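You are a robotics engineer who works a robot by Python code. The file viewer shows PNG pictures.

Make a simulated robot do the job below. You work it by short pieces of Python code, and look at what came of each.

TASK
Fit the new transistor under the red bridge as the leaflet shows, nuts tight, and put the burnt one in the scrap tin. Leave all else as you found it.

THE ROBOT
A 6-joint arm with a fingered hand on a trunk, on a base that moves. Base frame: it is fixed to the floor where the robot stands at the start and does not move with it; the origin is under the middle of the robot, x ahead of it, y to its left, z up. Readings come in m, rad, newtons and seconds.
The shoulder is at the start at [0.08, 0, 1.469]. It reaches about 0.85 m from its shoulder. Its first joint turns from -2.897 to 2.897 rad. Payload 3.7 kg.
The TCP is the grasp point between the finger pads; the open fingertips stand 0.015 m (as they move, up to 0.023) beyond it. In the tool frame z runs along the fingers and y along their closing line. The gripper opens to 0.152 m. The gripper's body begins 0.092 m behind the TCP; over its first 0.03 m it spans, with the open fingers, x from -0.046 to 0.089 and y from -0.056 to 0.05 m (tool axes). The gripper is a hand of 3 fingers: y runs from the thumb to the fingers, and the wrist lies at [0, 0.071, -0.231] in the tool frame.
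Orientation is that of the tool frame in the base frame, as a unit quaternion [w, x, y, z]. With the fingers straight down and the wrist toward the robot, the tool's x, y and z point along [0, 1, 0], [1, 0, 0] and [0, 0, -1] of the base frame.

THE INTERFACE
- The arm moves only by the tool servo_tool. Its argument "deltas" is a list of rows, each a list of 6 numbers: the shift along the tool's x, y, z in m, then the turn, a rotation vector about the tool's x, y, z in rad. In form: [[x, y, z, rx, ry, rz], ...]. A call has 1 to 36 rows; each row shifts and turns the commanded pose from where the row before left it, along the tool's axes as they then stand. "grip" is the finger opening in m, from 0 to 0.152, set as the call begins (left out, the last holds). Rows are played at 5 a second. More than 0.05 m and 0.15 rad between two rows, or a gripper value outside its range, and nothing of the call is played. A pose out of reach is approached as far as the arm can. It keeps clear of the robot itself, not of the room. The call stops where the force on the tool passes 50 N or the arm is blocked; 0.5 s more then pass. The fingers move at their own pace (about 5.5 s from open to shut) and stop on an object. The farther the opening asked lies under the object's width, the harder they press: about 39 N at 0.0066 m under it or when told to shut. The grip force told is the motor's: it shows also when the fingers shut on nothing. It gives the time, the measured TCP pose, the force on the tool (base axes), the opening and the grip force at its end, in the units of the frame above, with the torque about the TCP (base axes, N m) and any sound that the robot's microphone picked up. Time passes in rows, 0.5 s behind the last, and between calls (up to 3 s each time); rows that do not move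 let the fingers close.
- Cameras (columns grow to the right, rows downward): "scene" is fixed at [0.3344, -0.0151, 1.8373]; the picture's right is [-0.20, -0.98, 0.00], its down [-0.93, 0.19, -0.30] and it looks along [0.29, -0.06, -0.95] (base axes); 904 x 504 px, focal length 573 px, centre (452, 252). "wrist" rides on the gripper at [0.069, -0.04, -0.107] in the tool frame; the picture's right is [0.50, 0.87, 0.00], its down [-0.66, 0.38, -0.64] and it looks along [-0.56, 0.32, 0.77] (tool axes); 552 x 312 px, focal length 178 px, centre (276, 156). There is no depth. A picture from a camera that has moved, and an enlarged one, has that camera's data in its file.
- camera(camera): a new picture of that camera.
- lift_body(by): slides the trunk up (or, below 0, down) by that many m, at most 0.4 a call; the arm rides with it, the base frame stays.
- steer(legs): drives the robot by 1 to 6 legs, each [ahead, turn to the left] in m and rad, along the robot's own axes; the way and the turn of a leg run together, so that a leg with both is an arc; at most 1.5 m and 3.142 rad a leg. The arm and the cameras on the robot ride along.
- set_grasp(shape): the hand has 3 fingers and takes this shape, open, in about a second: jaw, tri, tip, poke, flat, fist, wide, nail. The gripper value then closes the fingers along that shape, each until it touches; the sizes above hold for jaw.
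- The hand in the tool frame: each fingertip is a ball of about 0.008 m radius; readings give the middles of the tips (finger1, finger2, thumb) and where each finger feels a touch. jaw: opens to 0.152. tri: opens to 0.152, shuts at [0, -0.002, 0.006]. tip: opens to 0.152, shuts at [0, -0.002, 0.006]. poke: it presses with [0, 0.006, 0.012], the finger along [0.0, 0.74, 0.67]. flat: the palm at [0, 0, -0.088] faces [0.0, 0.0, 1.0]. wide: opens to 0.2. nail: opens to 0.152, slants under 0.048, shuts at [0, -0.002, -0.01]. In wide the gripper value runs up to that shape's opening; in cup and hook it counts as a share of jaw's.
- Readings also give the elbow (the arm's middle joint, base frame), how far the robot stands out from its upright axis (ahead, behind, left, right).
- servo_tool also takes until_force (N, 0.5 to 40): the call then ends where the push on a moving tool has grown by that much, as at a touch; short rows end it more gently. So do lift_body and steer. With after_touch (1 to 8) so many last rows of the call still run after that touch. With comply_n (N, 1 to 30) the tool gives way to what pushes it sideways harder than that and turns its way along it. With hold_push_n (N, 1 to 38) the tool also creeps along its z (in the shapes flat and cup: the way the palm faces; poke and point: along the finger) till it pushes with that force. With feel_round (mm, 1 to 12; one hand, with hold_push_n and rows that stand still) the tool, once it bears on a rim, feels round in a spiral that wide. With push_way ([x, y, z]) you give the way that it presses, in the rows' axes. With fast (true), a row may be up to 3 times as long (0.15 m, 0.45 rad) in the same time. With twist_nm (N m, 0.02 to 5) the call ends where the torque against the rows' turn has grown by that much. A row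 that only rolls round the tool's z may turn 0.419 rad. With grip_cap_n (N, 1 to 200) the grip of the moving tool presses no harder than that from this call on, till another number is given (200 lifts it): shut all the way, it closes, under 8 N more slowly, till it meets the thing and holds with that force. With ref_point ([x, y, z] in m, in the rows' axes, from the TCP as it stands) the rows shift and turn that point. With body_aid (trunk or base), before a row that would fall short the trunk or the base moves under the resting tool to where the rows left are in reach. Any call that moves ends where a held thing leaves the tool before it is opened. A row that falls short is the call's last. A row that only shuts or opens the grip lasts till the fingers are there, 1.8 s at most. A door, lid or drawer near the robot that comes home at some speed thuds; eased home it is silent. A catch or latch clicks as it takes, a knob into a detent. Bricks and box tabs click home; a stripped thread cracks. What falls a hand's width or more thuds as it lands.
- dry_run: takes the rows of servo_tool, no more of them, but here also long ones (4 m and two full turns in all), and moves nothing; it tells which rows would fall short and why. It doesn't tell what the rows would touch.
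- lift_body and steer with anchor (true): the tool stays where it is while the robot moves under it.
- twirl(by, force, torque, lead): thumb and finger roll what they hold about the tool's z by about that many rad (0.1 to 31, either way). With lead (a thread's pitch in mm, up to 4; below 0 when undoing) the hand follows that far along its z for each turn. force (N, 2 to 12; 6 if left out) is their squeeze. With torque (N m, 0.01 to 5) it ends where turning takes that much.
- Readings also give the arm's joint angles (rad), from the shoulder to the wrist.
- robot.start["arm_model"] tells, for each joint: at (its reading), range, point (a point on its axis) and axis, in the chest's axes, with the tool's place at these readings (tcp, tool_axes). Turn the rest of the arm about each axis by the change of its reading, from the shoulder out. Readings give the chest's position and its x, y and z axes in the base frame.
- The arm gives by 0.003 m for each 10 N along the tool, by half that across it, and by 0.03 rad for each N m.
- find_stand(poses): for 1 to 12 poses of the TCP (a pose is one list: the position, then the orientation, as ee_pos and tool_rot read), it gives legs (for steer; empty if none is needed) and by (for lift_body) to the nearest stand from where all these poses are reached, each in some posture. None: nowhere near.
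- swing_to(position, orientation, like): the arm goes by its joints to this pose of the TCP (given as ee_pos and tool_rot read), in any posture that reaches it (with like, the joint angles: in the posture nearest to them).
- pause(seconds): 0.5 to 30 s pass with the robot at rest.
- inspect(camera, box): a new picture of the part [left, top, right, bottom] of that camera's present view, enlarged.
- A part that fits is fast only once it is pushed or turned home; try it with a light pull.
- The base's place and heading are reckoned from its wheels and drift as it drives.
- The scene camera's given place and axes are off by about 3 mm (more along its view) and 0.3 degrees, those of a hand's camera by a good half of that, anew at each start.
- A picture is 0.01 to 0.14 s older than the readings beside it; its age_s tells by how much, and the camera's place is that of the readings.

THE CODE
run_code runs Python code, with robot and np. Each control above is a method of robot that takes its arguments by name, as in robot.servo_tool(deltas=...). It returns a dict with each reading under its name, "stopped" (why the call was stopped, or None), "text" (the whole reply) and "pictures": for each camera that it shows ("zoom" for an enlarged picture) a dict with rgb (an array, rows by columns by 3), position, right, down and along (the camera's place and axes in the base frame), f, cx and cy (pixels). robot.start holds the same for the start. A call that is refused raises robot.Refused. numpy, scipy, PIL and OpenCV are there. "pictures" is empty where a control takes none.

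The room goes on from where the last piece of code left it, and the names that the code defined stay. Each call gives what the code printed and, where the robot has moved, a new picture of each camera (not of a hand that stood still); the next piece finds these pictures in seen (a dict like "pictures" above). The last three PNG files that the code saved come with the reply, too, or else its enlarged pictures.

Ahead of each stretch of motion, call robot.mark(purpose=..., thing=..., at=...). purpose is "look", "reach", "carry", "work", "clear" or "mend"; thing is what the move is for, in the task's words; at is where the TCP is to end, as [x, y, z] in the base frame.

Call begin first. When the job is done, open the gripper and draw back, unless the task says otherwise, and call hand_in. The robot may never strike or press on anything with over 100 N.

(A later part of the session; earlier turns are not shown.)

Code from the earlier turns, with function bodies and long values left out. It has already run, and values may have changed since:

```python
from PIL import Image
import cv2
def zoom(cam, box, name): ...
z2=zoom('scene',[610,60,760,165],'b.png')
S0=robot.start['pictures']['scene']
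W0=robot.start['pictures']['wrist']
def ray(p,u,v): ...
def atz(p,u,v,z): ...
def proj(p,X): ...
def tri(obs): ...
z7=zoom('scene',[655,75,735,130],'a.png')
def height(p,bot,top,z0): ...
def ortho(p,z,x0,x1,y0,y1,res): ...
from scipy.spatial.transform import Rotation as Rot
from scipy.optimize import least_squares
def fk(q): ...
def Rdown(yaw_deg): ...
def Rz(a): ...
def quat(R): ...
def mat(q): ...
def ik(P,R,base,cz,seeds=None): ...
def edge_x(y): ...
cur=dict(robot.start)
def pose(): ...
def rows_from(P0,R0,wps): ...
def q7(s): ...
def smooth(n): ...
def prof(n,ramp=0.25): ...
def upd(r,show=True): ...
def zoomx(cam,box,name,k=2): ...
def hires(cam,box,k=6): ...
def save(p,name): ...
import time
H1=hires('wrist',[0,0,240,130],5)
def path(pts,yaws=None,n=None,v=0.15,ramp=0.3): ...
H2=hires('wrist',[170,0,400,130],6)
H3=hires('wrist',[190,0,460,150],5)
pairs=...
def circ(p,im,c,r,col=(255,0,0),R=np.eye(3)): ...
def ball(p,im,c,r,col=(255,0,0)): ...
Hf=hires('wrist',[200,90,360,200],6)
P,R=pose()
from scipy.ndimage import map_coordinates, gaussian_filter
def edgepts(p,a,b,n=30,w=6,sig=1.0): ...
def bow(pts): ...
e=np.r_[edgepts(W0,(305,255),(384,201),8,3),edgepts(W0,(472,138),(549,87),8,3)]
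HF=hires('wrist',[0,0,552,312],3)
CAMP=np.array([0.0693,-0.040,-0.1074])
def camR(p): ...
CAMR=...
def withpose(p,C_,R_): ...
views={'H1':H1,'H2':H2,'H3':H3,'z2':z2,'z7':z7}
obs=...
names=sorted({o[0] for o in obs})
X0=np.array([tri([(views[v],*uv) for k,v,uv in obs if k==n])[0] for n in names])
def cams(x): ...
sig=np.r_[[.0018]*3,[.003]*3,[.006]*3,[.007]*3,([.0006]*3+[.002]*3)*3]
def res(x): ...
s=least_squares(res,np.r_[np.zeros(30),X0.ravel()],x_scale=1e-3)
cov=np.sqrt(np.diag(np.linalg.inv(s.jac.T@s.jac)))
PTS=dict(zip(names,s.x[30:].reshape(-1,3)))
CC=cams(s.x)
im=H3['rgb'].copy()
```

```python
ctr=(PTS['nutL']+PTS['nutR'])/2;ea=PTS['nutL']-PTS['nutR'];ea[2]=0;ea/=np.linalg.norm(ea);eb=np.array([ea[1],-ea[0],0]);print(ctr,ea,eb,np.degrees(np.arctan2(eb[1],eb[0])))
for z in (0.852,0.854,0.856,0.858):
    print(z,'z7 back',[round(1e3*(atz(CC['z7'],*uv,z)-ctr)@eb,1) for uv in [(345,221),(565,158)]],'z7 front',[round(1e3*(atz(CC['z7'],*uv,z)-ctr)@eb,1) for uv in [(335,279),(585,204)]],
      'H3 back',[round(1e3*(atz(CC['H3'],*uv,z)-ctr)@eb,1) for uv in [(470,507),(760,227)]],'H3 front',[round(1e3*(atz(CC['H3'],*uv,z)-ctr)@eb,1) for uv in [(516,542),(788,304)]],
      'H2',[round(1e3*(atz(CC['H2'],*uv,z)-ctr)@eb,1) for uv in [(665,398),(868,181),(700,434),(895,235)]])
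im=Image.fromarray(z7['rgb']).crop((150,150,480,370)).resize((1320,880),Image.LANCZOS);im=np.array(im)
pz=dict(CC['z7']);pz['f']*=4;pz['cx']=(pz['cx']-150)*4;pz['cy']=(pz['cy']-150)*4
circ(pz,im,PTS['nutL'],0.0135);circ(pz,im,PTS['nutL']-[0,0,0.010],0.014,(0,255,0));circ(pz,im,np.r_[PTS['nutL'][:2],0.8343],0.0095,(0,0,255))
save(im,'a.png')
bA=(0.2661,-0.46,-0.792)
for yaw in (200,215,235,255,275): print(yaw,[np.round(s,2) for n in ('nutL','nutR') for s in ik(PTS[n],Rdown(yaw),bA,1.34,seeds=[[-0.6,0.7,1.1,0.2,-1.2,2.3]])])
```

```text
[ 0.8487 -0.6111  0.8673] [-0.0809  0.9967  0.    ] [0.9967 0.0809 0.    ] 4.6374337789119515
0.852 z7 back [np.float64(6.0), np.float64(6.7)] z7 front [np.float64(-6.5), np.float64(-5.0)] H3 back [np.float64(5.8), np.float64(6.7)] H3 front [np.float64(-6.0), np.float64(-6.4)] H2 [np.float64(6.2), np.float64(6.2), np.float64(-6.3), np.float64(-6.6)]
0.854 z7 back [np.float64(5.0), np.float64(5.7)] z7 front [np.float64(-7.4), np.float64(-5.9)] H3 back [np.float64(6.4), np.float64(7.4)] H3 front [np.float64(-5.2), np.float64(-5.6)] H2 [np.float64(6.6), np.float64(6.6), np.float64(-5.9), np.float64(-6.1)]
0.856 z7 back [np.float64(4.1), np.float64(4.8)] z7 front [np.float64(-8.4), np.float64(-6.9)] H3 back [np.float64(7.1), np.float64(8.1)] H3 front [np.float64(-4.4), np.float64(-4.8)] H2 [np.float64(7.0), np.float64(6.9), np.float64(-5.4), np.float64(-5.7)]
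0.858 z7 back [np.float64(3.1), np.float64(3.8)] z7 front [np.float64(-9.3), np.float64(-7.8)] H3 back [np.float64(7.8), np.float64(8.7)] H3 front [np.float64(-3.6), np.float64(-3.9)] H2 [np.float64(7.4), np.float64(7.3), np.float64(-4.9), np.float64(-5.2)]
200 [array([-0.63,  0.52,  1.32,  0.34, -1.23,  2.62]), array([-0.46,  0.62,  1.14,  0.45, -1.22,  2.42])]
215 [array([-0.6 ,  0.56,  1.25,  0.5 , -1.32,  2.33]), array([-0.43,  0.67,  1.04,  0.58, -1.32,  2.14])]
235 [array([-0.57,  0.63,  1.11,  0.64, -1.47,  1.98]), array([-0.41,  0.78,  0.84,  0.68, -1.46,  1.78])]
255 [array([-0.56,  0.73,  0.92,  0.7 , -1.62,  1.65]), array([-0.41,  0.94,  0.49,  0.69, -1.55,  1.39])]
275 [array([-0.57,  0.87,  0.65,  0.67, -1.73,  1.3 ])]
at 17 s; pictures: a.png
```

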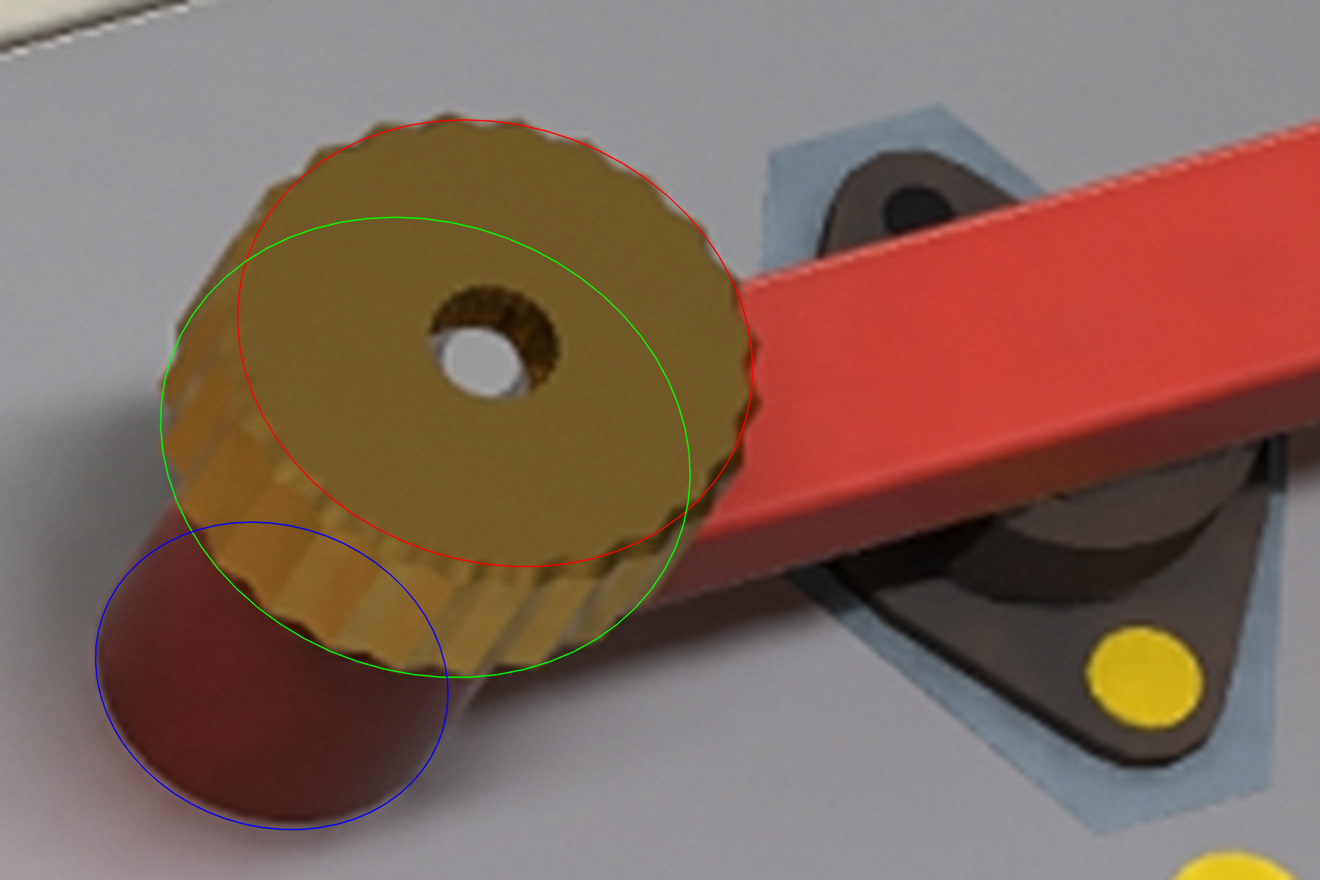

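```python
def brief(r):
    R=mat(r['tool_rot']);print('t',r['t'],'stop',r['stopped'],'pos',r['ee_pos'],'yaw %.1f'%(np.degrees(np.arctan2(R[1,1],R[0,1]))%360),'F',r['wrist_force'],'T',r['ft_torque'],'w',r['width'],'ff',r['finger_force'],'\n tips',r['fingertips'],'q',r['joint angles'])
    known=('t:','ee_pos','tool_rot','wrist_force','ft_torque','width','finger_force','shape','fingertips','joint angles','elbow','trunk travel','robot x','stands out','chest ')
    for l in r['text'].split('\n'):
        if not l.startswith(known): print('  >',l)
def go(rows,**k):
    r=upd(robot.servo_tool(deltas=rows,**k),False);brief(r);return r
robot.mark(purpose='reach',thing='left nut of the red bridge',at=[0.8456,-0.5668,0.869])
r=go(path([[0.8456,-0.5668,0.895],[0.8456,-0.5668,0.869]],222,v=0.04),grip=0.04,until_force=4)
H4=hires('wrist',[215,70,395,200],6);save(H4,'a.png')
s4=zoomx('scene',[650,70,730,125],'b.png',1.3)
```

```text
t 19.7 stop None pos [0.846, -0.5646, 0.8675] yaw 222.2 F [0.5, -0.2, -0.9] T [0.0, -0.02, 0.0] w 0.0403 ff 0.0 
 tips [[0.0236, 0.0138, 0.0056], [-0.024, 0.0137, 0.0057], [0.0004, -0.0285, 0.0062]] q [-0.59, 0.585, 0.0, 1.213, 0.56, -1.37, 2.21]
  > joints allow a turn about the tool's z of: [0.698, -1.047]
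at 20 s; pictures: scene, wrist, a.png, b.png
```

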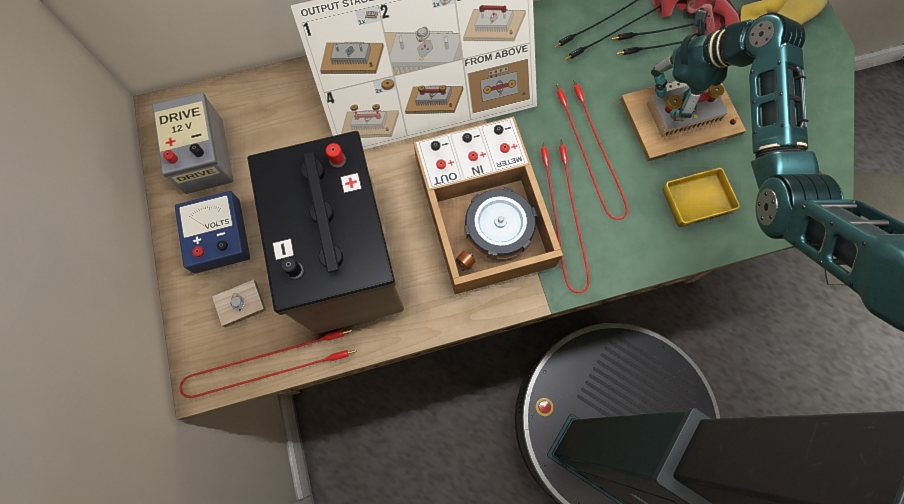

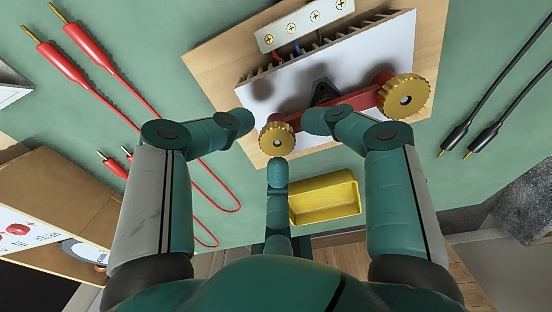

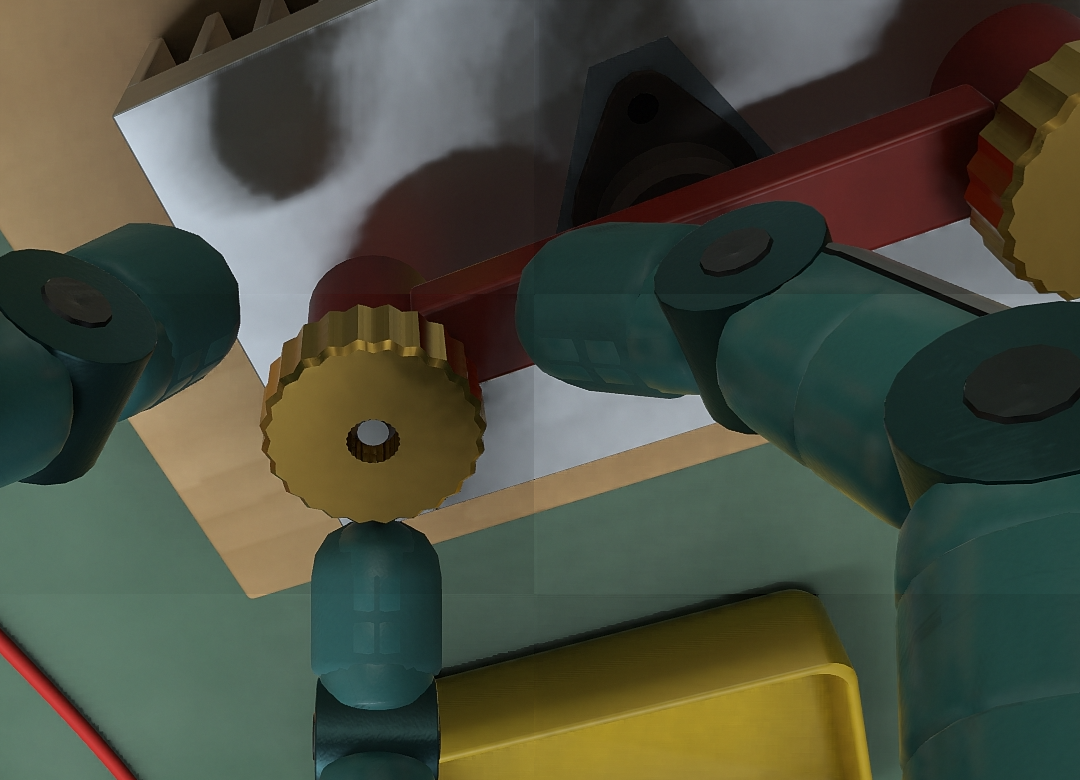

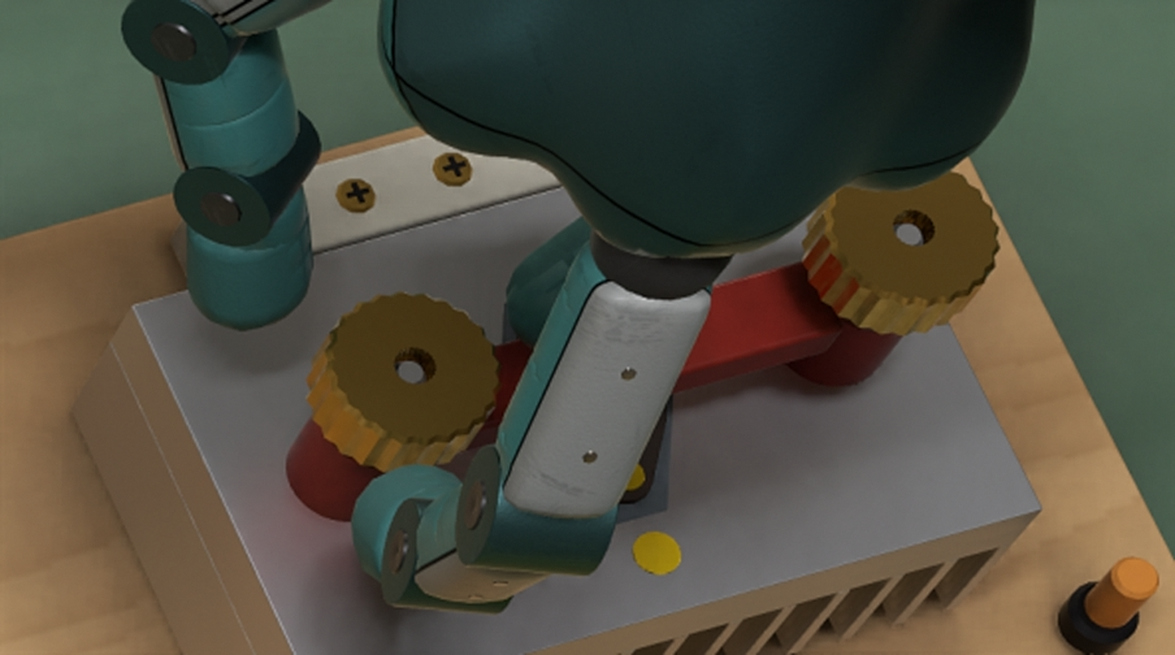

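```python
CP=CAMP-0.0013*CAMR[:,0]
def tcam(p): return withpose(p,CP,CAMR)
T4=tcam(H4)
for z in (-0.002,0,0.002):
    a=atz(T4,373,441,z);print(z,a,np.linalg.norm(atz(T4,260,433,z+.001)-atz(T4,487,427,z+.001)))
P,R=pose();print(R.T@(PTS['nutL']-P))
im=s4['rgb'].copy();ps=withpose(s4,CC['z7']['position'],camR(CC['z7']))
for t in cur['fingertips']: ball(ps,im,P+R@np.array(t),0.008)
save(im,'b.png')
H4b=hires('wrist',[330,0,460,125],6);save(H4b,'a.png')
```

```text
-0.002 [ 0.0026 -0.002  -0.002 ] 0.027649893266800896
0 [ 0.0013 -0.0012  0.    ] 0.02816963339303154
0.002 [ 0.0001 -0.0005  0.002 ] 0.02868937351926218
[0.0015 0.0025 0.0006]
at 20 s; pictures: b.png, a.png
```

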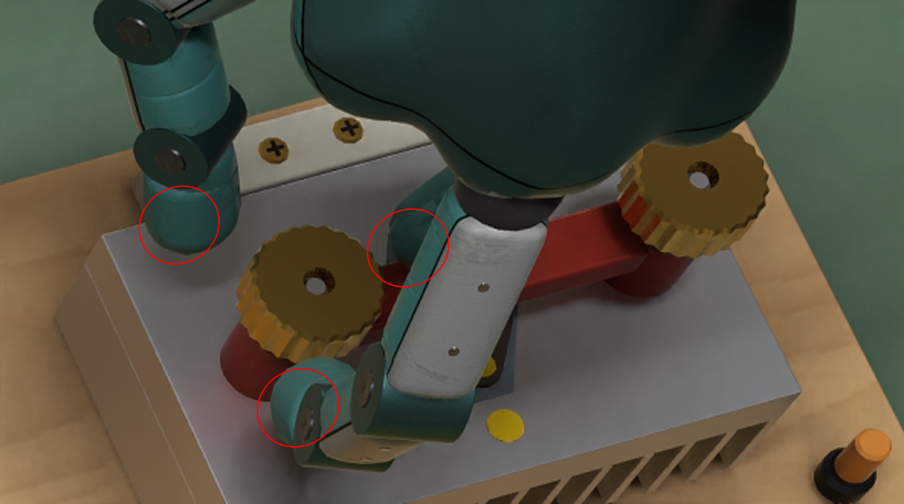

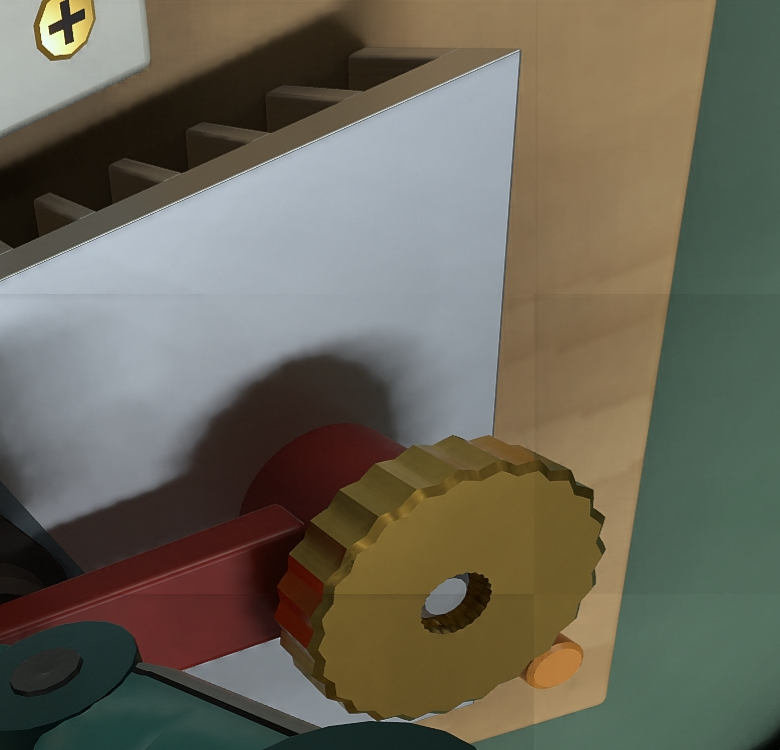

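```python
CP=CAMP-0.0013*CAMR[:,0]+0.003*CAMR[:,2]
robot.mark(purpose='work',thing='left nut of the red bridge',at=[0.8456,-0.565,0.877])
r=upd(robot.twirl(by=-6.28,force=8,lead=-1.5),False);brief(r)
H5=hires('wrist',[215,70,395,200],6);save(H5,'a.png')
s5=zoomx('scene',[650,70,730,125],'b.png',1.3)
```

```text
t 73.2 stop None pos [0.8451, -0.5637, 0.8709] yaw 221.9 F [0.1, 0.1, -0.2] T [0.0, 0.0, -0.01] w 0.0305 ff 0.1 
 tips [[0.0208, 0.0119, 0.0056], [-0.02, 0.0122, 0.0054], [0.0, -0.024, 0.0064]] q [-0.599, 0.578, 0.0, 1.236, 0.541, -1.381, 2.227]
  > mean force: [-0.18, 0.06, -0.3]
  > fingers rolled: -6.283
  > strokes: 7
at 73 s; pictures: scene, wrist, a.png, b.png
```

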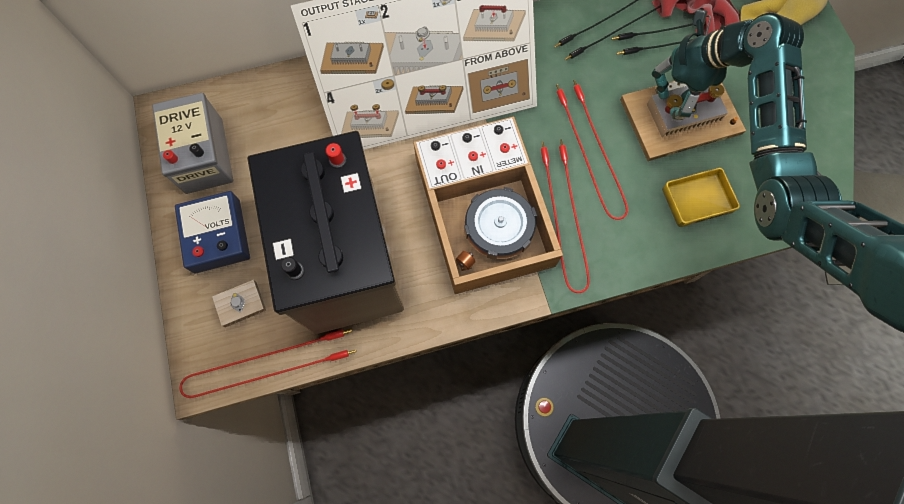

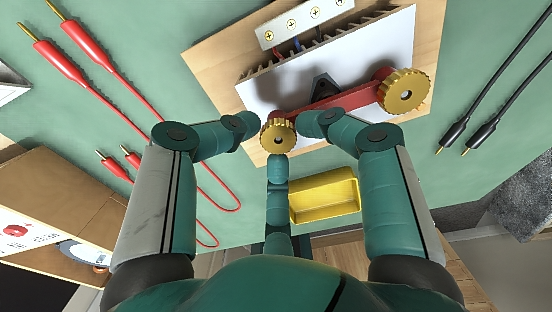

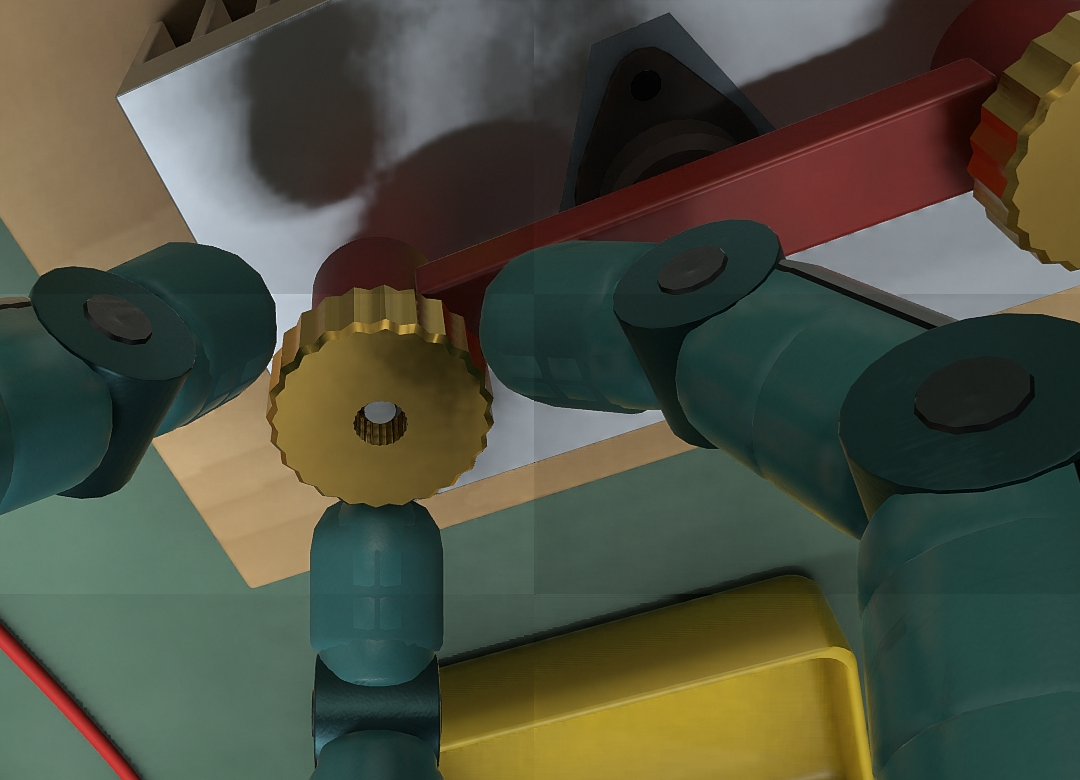

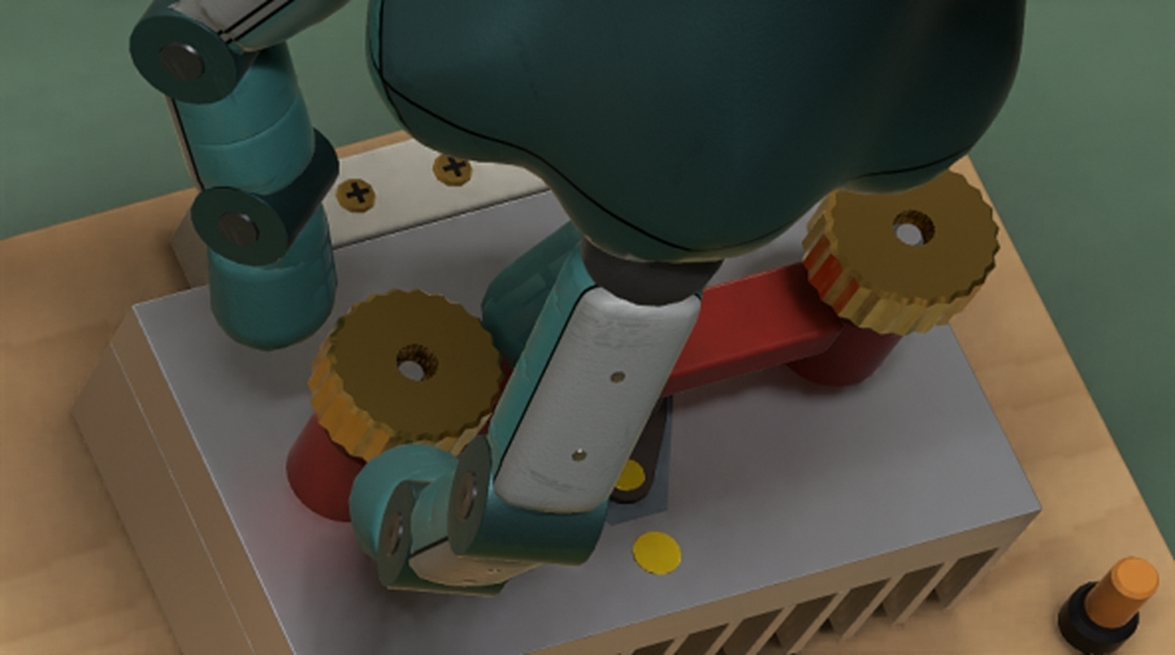

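```python
RS=np.stack([eb,ea,[0,0,1.]],1);OS=np.r_[ctr[:2],0.8343]   # stage frame: x away from robot, y toward left nut
M={k:RS.T@(v-OS) for k,v in PTS.items()}
M['mBL']=RS.T@(atz(CC['H3'],513,312,0.8345)-OS);M['mBR']=RS.T@(atz(CC['H3'],553,269,0.8345)-OS)
M['mFL']=RS.T@(atz(CC['H3'],651,475,0.8345)-OS);M['mFR']=RS.T@(atz(CC['H3'],691,441,0.8345)-OS)
for k,v in M.items(): print(k,v*1e3)
M.update(sBL=[.04,.065,0],sBR=[.04,-.065,0],sFL=[-.04,.065,0],sFR=[-.04,-.065,0],nutR=[0,-.044,.033],nutL=[0,.044,.033])
def pnp(ob,tilt=0.003):
    """TCP position in the stage frame and the tool's yaw, from wrist-picture points"""
    P,R=ob[0][0]['tcp'];R0=RS.T@R
    def f(x):
        Rt=Rot.from_rotvec(x[3:]).as_matrix()@R0
        return np.r_[np.concatenate([proj(tcam(p),Rt.T@(np.array(M[k])-x[:3]))-np.array(uv) for p,k,uv in ob]),x[3:5]/tilt]
    s=least_squares(f,np.r_[RS.T@(P-OS),0,0,0],x_scale=1e-3);Rt=Rot.from_rotvec(s.x[3:]).as_matrix()@R0
    print('tcp in stage mm',s.x[:3]*1e3,'yaw %.2f'%(np.degrees(np.arctan2(Rt[1,1],Rt[0,1]))%360),'z axis',Rt[:,2],'res',np.round(s.fun,1));return s.x[:3],Rt
a4=pnp([(H4,'sBL',(114,118)),(H4,'mBL',(589,68)),(H4,'mBR',(668,37)),(H4b,'sBR',(520,50)),(H4b,'nutR',(456,603))])
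H5b=hires('wrist',[330,0,460,125],6);save(H5b,'a.png')
def crop(p,c,h=60,k=6): return np.array(Image.fromarray(p['rgb']).crop((c[0]-h,c[1]-h,c[0]+h,c[1]+h)).resize((2*h*k,2*h*k),Image.BICUBIC))
save(np.vstack([np.hstack([crop(H4,(373,441),40),crop(H5,(380,423),40)]),np.hstack([crop(s4,(320,280),24,10),crop(s5,(320,280),24,10)])]),'b.png')
```

```text
bBL [ 74.1826 104.4437 -33.902 ]
bFL [-74.6716 105.0267 -33.5902]
bFR [ -74.7358 -104.2097  -32.4788]
dot [-29.0214  -0.0929   0.398 ]
nutL [ 0.     43.8711 32.6291]
nutR [ -0.     -43.8711  33.4703]
sBL [39.6365 64.3613 -0.1267]
sFL [-40.0136  64.63    -0.4431]
sFR [-40.0435 -64.5689   0.066 ]
studL [ 0.0787 43.8816 30.6657]
studR [  0.1608 -43.9129  31.4109]
mBL [21.7363  4.8258  0.2   ]
mBR [21.8946 -5.0414  0.2   ]
mFL [-22.0008   5.       0.2   ]
mFR [-22.0173  -4.9842   0.2   ]
tcp in stage mm [ 1.4292 43.2482 37.3262] yaw 217.50 z axis [ 0.0036  0.0017 -1.    ] res [-0.8 -0.7  2.8  1.7 -0.3  0.5  0.1 -1.1 -1.5 -0.1 -0.6 -0.6]
at 73 s; pictures: a.png, b.png
```

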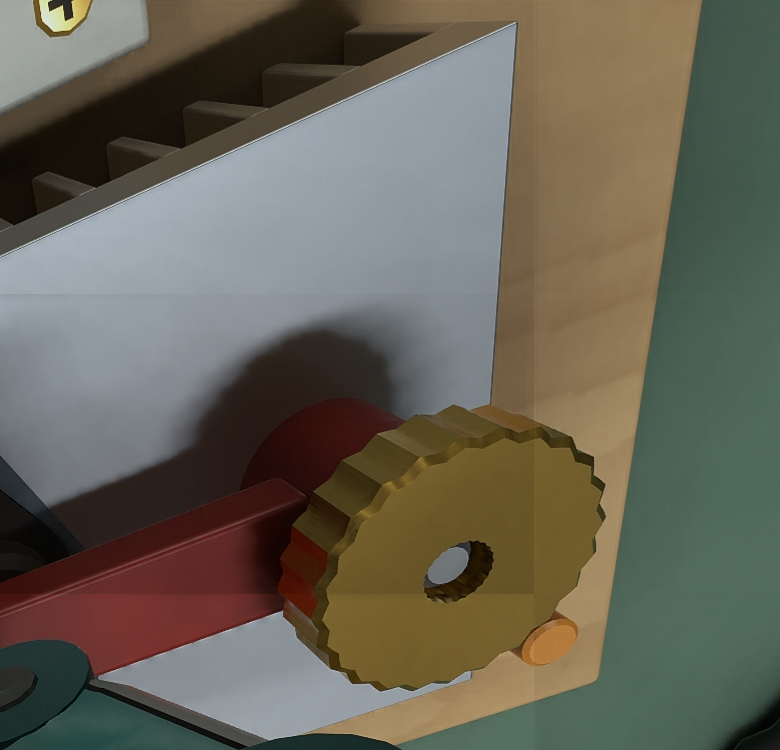

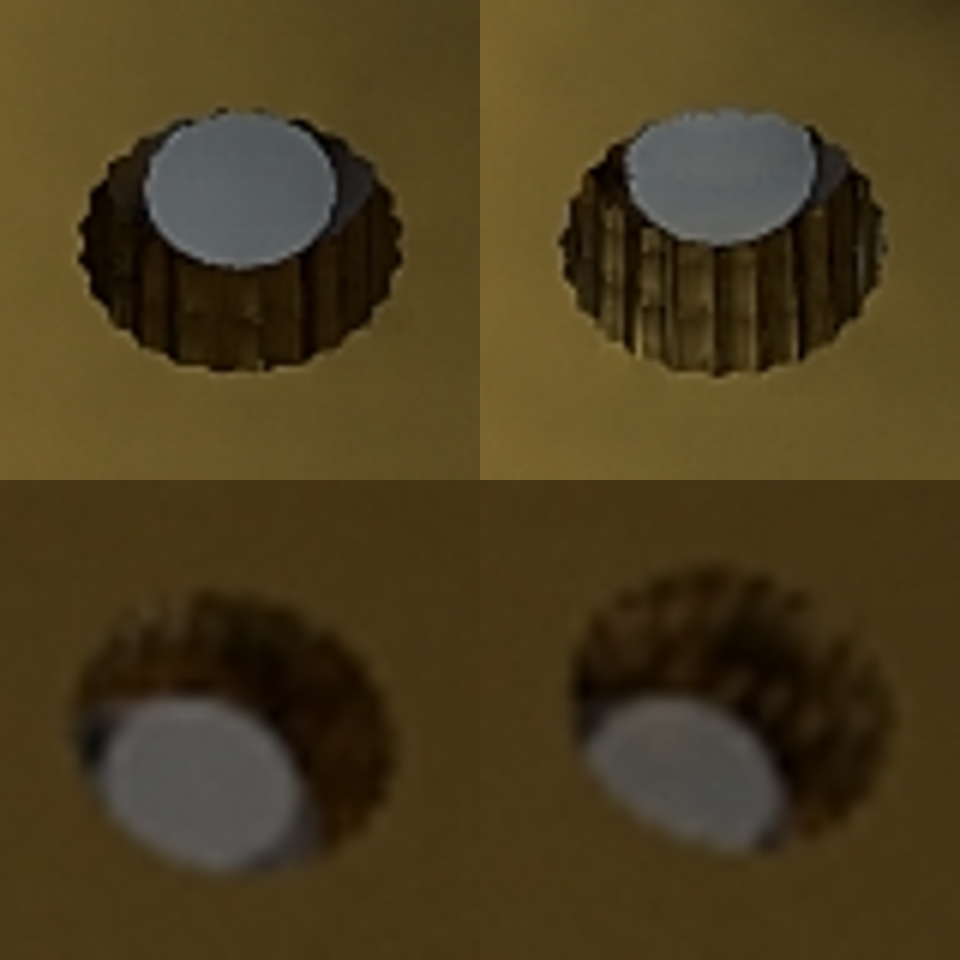

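```python
M.update(mBL=[.022,.005,.0002],mBR=[.022,-.005,.0002],mFL=[-.022,.005,.0002],mFR=[-.022,-.005,.0002])
a4=pnp([(H4,'sBL',(114,118)),(H4,'mBL',(589,68)),(H4,'mBR',(668,37)),(H4b,'sBR',(520,50)),(H4b,'nutR',(456,603))])
a5=pnp([(H5,'sBL',(117,97)),(H5,'mBL',(592,44)),(H5,'mBR',(670,13)),(H5b,'sBR',(517,22)),(H5b,'nutR',(459,571)),(H5b,'sFR',(471,679))])
for (p,R),Hh,uv,z,e in ((a4,H4,(373.3,441),0.033,((260,433),(487,427))),(a5,H5,(380.5,423.3),0.034,((267,414),(494,420)))):
    c=withpose(Hh,p+R@CP,R@CAMR);print(atz(c,*uv,z)*1e3,np.linalg.norm(atz(c,*e[0],z-.001)-atz(c,*e[1],z-.001)))
```

```text
tcp in stage mm [ 1.5093 43.3142 37.3156] yaw 217.49 z axis [ 0.0036  0.0012 -1.    ] res [-0.3 -0.2  1.4  0.6 -0.3  0.2  0.3 -0.6 -1.   0.1 -0.8 -0.6]
tcp in stage mm [-0.2773 45.124  39.0534] yaw 217.54 z axis [-0.0006 -0.0131 -0.9999] res [-0.8 -0.2  1.5  1.   0.4 -0.1  0.3 -0.4 -1.3  0.3  0.1 -0.6 -0.5 -1.1]
[ 0.1468 44.2704 33.    ] 0.02869550634770988
[ 0.0226 44.3381 34.    ] 0.028645722443050213
at 73 s; pictures: none, as the robot has not moved
```

```python
r=go([[0,0,0.002,0,0,0]])
t0=time.time();r=upd(robot.twirl(by=-25,force=6,lead=-0.95),False);brief(r);print(time.time()-t0)
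H6=hires('wrist',[215,0,435,180],6);save(H6,'a.png')
s6=zoomx('scene',[650,70,730,125],'b.png',1.3)
```

```text
t 73.6 stop None pos [0.8439, -0.566, 0.8678] yaw 221.9 F [0.2, 1.0, 0.0] T [-0.01, 0.0, -0.03] w 0.0309 ff 0.1 
 tips [[0.0208, 0.0119, 0.0056], [-0.0208, 0.0112, 0.0058], [0.0, -0.024, 0.0064]] q [-0.597, 0.578, 0.0, 1.229, 0.543, -1.374, 2.222]
  > joints allow a turn about the tool's z of: [0.698, -1.047]
t 136.1 stop None pos [0.8447, -0.5638, 0.869] yaw 271.6 F [0.2, -0.6, 0.5] T [-0.02, 0.04, 0.0] w 0.0331 ff 0.1 
 tips [[0.0222, 0.0133, 0.0065], [-0.0213, 0.0122, 0.0061], [-0.0003, -0.0252, 0.0063]] q [-0.579, 0.813, 0.0, 0.778, 0.668, -1.735, 1.393]
  > mean force: [-0.26, 0.14, -0.33]
  > fingers rolled: -8.203
  > strokes: 8
89.46171736717224
at 136 s; pictures: scene, wrist, a.png, b.png
```

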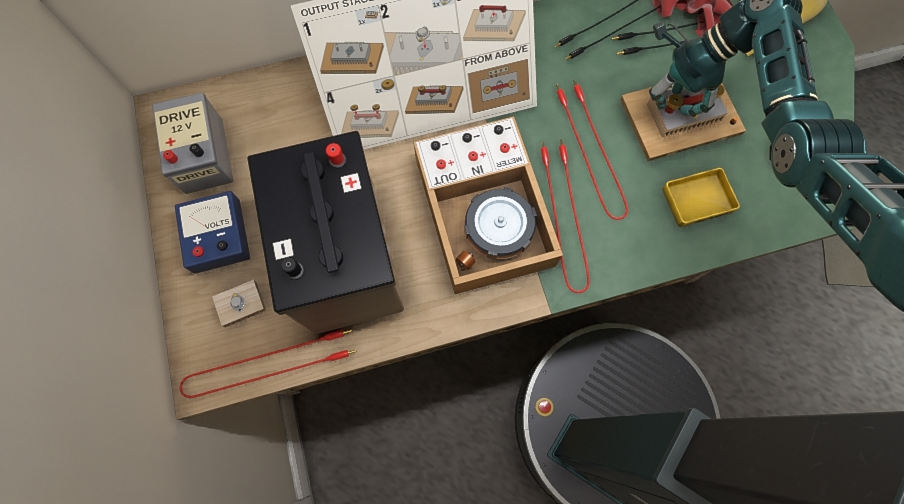

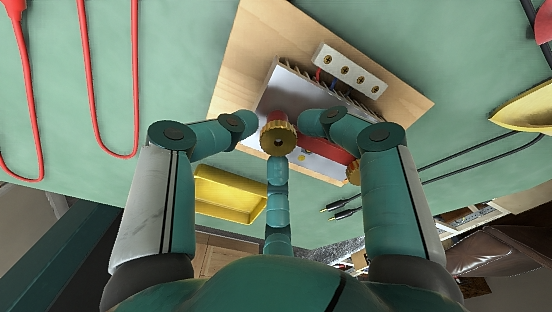

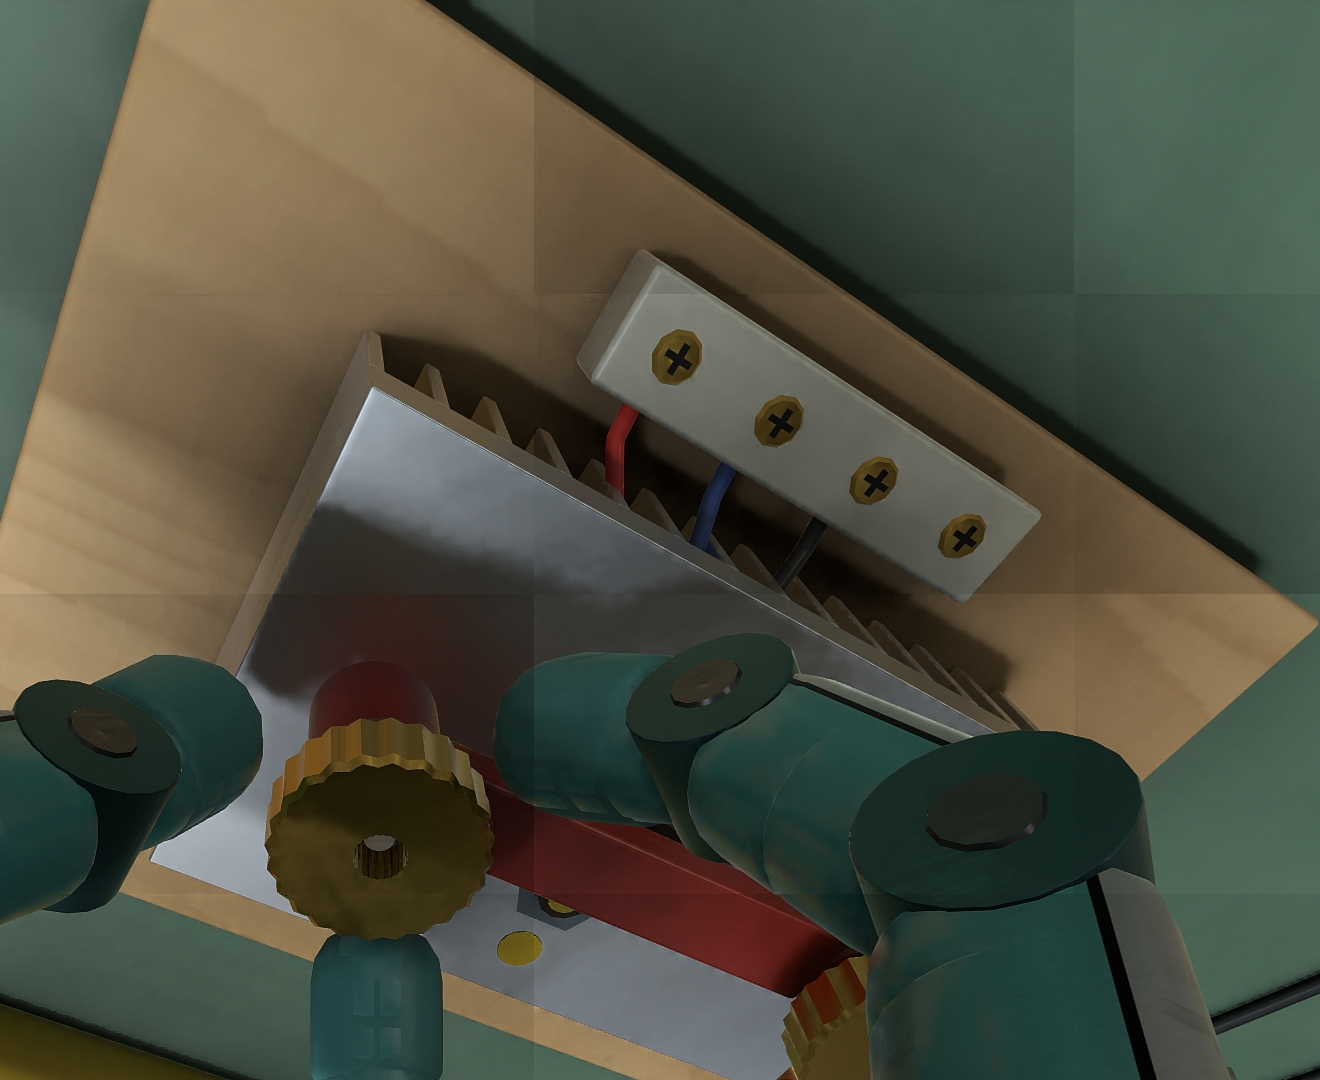

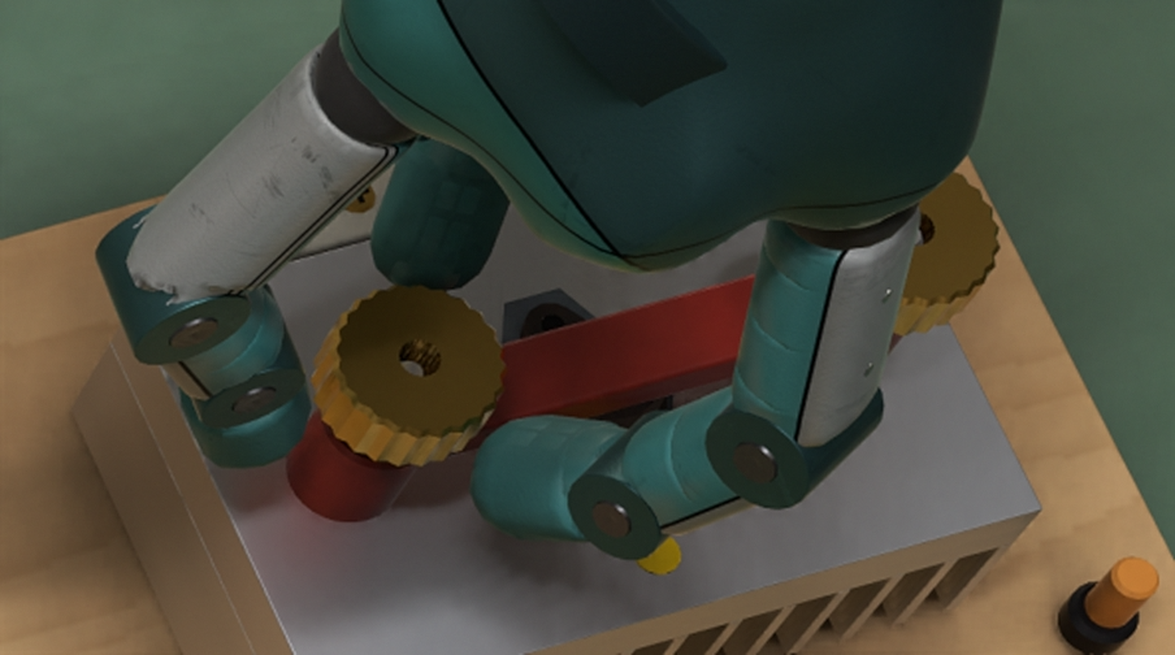

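```python
M['dot']=[-0.029,0,0.0002]
a6=pnp([(H6,'sBL',(373,387)),(H6,'sFL',(149,861)),(H6,'dot',(519.5,948)),(H6,'mFL',(517,913)),(H6,'mFR',(568,931))],tilt=0.02)
r=upd(robot.twirl(by=-25,force=6,lead=-1.0),False);brief(r)
H7=hires('wrist',[215,70,395,200],6);save(H7,'a.png')
s7=zoomx('scene',[650,70,730,125],'b.png',1.3)
```

```text
tcp in stage mm [-0.0559 44.5358 37.0346] yaw 267.15 z axis [-0.0117 -0.019  -0.9998] res [-0.  -0.1  0.   0.1  0.9  0.7  0.8 -1.2 -1.7  0.5 -0.   0.8]
t 176.6 stop it has come off its thread and is still held pos [0.8437, -0.5638, 0.8742] yaw 271.8 F [0.4, 0.1, 0.4] T [0.01, -0.02, 0.01] w 0.0249 ff 5.8 
 tips [[0.0173, 0.0094, 0.0048], [-0.0172, 0.0109, 0.0058], [-0.0006, -0.0208, 0.0058]] q [-0.572, 0.808, 0.0, 0.806, 0.684, -1.756, 1.398]
  > touch: [[0.0122, 0.0067, 0.0058], [-0.0119, 0.0071, 0.0055], [-0.0009, -0.0142, 0.0049]]
  > fingers rolled: -5.236
  > strokes: 5
  > stopped: it has come off its thread and is still held
at 177 s; pictures: scene, wrist, a.png, b.png
```

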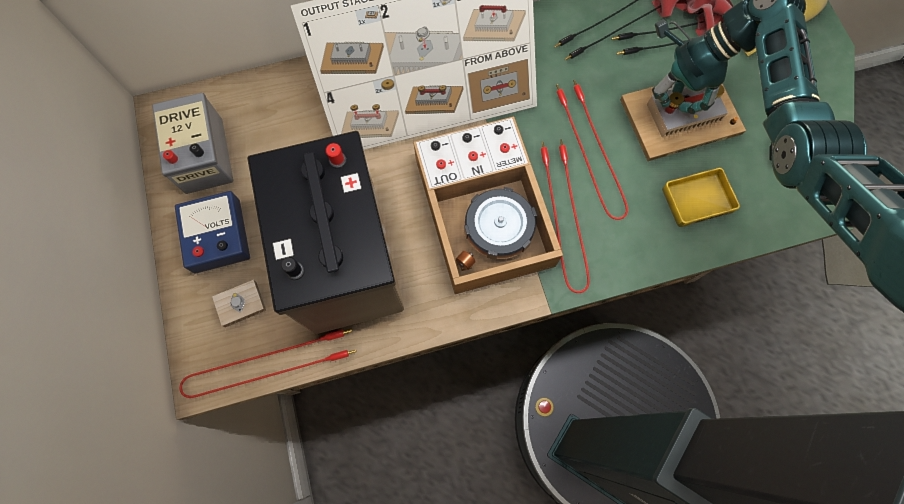

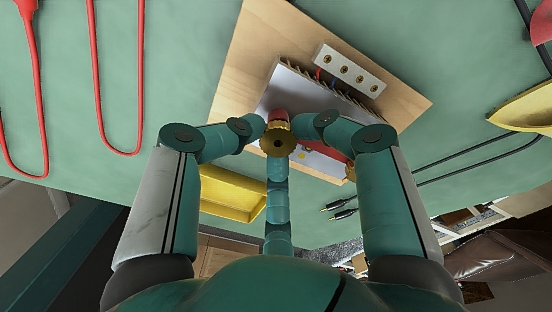

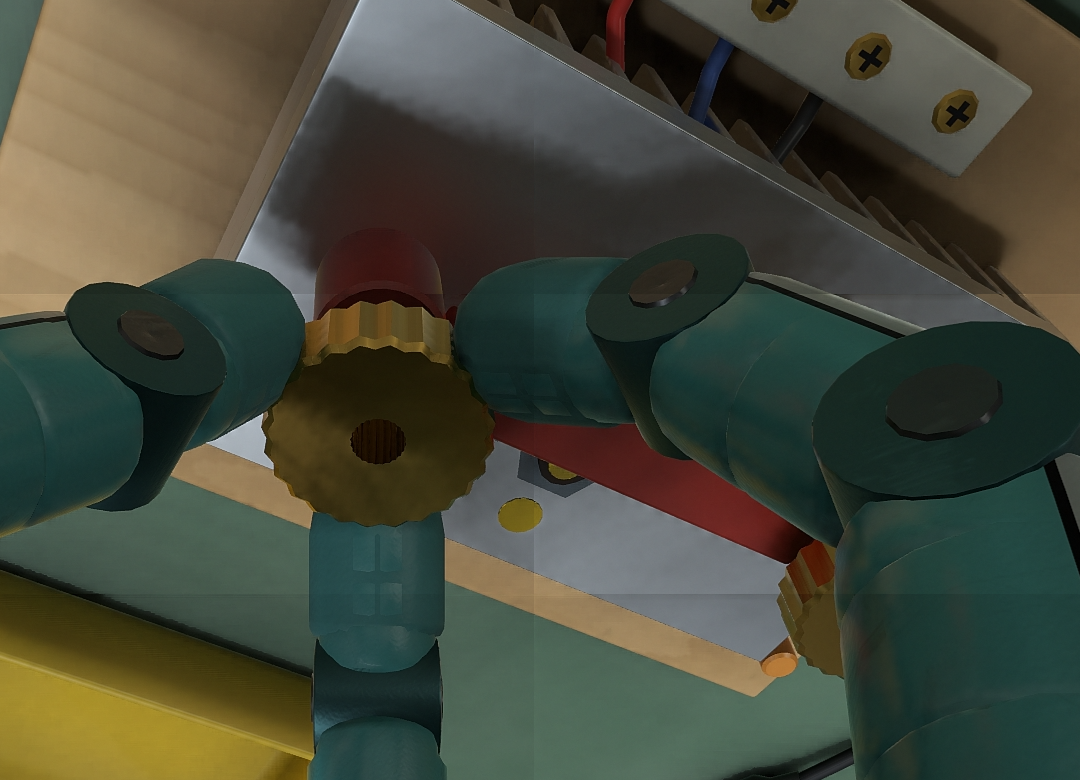

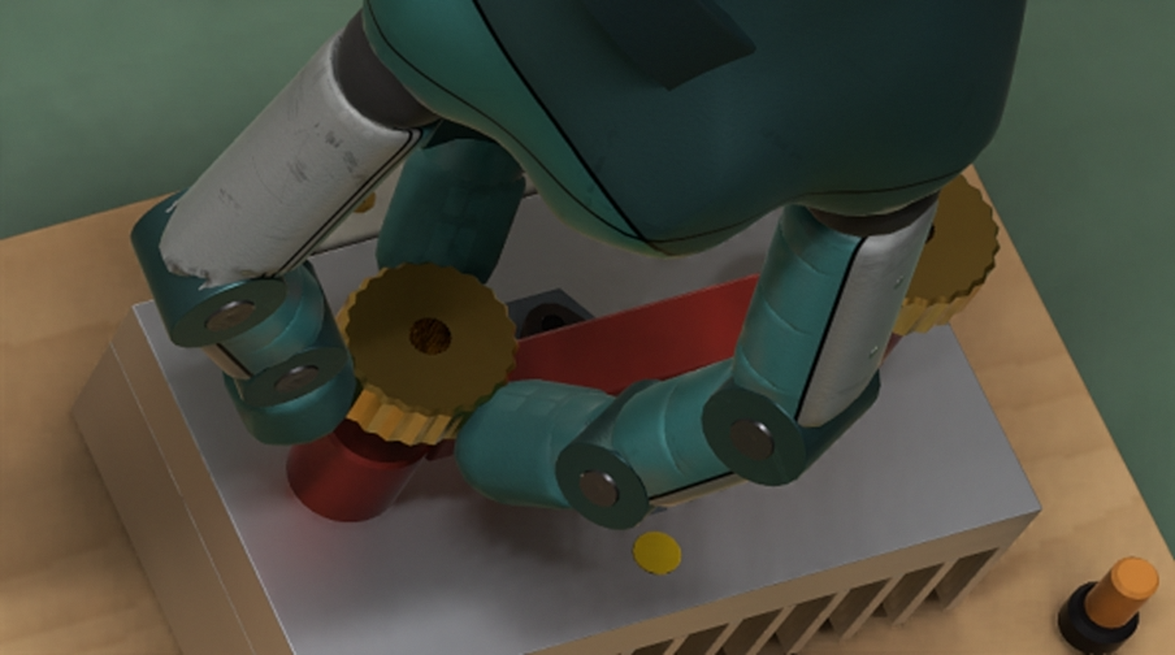

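```python
H7f=hires('wrist',[215,0,435,180],6)
SC=lambda p: withpose(p,CC['z7']['position'],camR(CC['z7']))
zm=0.786
im=ortho(SC(S0),zm,0.5,0.95,-0.88,-0.33,0.0005).copy()
for x in np.arange(0.5,0.95,0.05):
    rr=int((0.95-x)/0.0005);cv2.line(im,(0,rr),(im.shape[1],rr),(255,255,255),1);cv2.putText(im,'%.2f'%x,(0,rr),0,0.5,(255,255,0))
for y in np.arange(-0.85,-0.33,0.05):
    c=int((-0.33-y)/0.0005);cv2.line(im,(c,0),(c,im.shape[0]),(255,255,255),1);cv2.putText(im,'%.2f'%y,(c,12),0,0.5,(255,255,0))
for x,y in [(0.725,-0.487),(0.725,-0.705),(0.635,-0.74)]: cv2.circle(im,(int((-0.33-y)/0.0005),int((0.95-x)/0.0005)),72,(255,0,0),1)
save(im,'a.png')
```

```text
at 177 s; pictures: a.png
```

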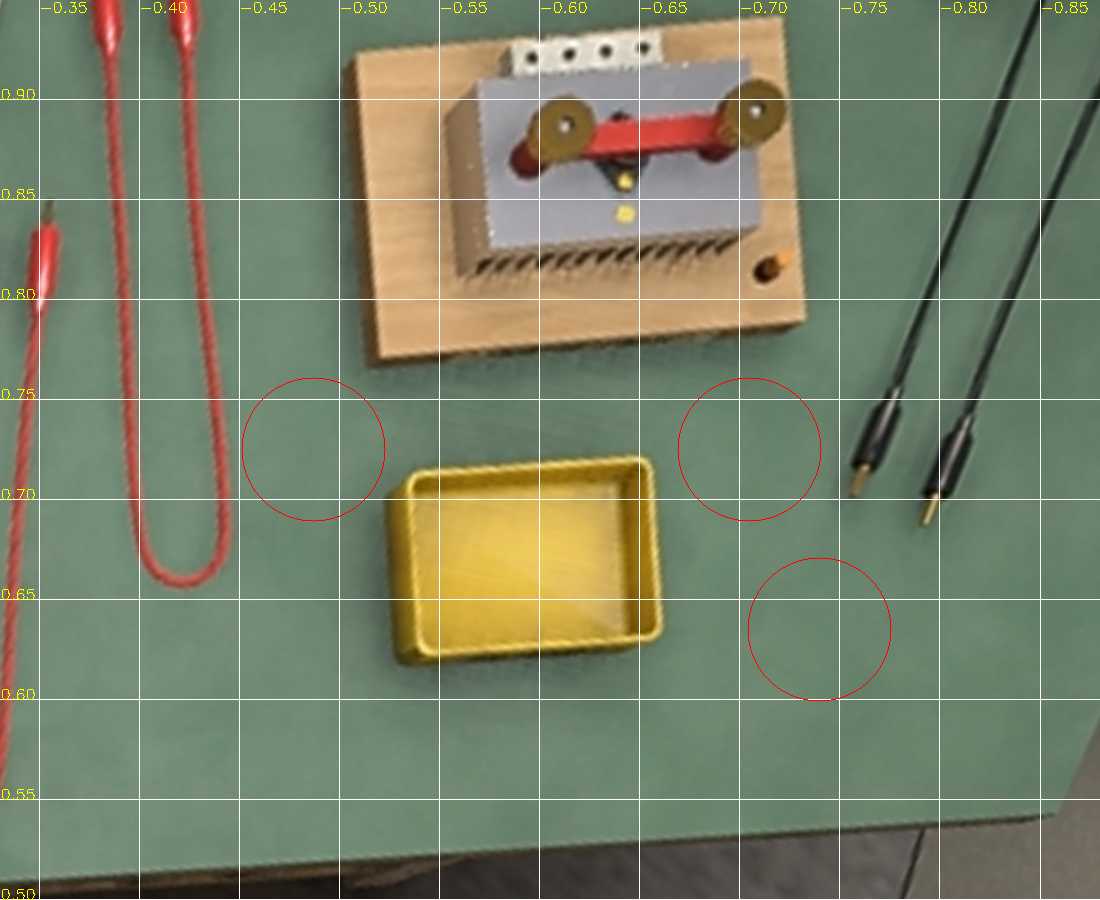

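```python
PL=np.array([0.725,-0.487]);PR=np.array([0.725,-0.705]);PB=np.array([0.635,-0.735])
robot.mark(purpose='carry',thing='left nut, to park on the mat',at=[*map(float,PL),0.80])
P,R=pose()
rows=path([P+[0,0,0.03],P+[0,0,0.05],[*PL,0.93],[*PL,0.86],[*PL,0.811]],225,v=0.12)
r=go(rows)
if r['stopped'] is None and r['finger_force']>3:
    r=go([[0,0,0.002,0,0,0]]*9,until_force=2)
H8=hires('wrist',[215,70,395,200],6);save(H8,'a.png')
s8=zoomx('scene',[605,150,675,200],'b.png',1.3)
```

```text
t 180.0 stop None pos [0.7253, -0.4872, 0.8096] yaw 225.0 F [-0.4, -0.8, -0.6] T [0.01, 0.01, -0.02] w 0.0255 ff 39.1 
 tips [[0.0162, 0.0091, 0.0047], [-0.0162, 0.009, 0.0055], [0.0005, -0.0181, 0.0048]] q [-0.738, 0.166, 0.0, 1.665, 0.51, -1.349, 2.313]
  > touch: [[0.0121, 0.0078, 0.0047], [-0.012, 0.0068, 0.0046], [0.0002, -0.0124, 0.0052]]
  > joints allow a turn about the tool's z of: [0.524, -1.222]
t 182.6 stop stopped in row 9: the force on the tool changed by as much as was asked; the commanded pose now lies on the row's line, as far along as the tool got pos [0.7246, -0.4867, 0.7955] yaw 225.0 F [0.7, 0.6, 0.6] T [0.0, -0.03, 0.03] w 0.0255 ff 39.1 
 tips [[0.0162, 0.0091, 0.0047], [-0.0162, 0.009, 0.0055], [0.0005, -0.0181, 0.0048]] q [-0.738, 0.161, 0.0, 1.609, 0.517, -1.297, 2.281]
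  > touch: [[0.0118, 0.0069, 0.0051], [-0.0124, 0.0072, 0.0052], [-0.0001, -0.0128, 0.0047]]
  > joints allow a turn about the tool's z of: [0.524, -1.222]
  > stopped in row 9: the force on the tool changed by as much as was asked; the commanded pose now lies on the row's line, as far along as the tool got
at 183 s; pictures: scene, wrist, a.png, b.png
```

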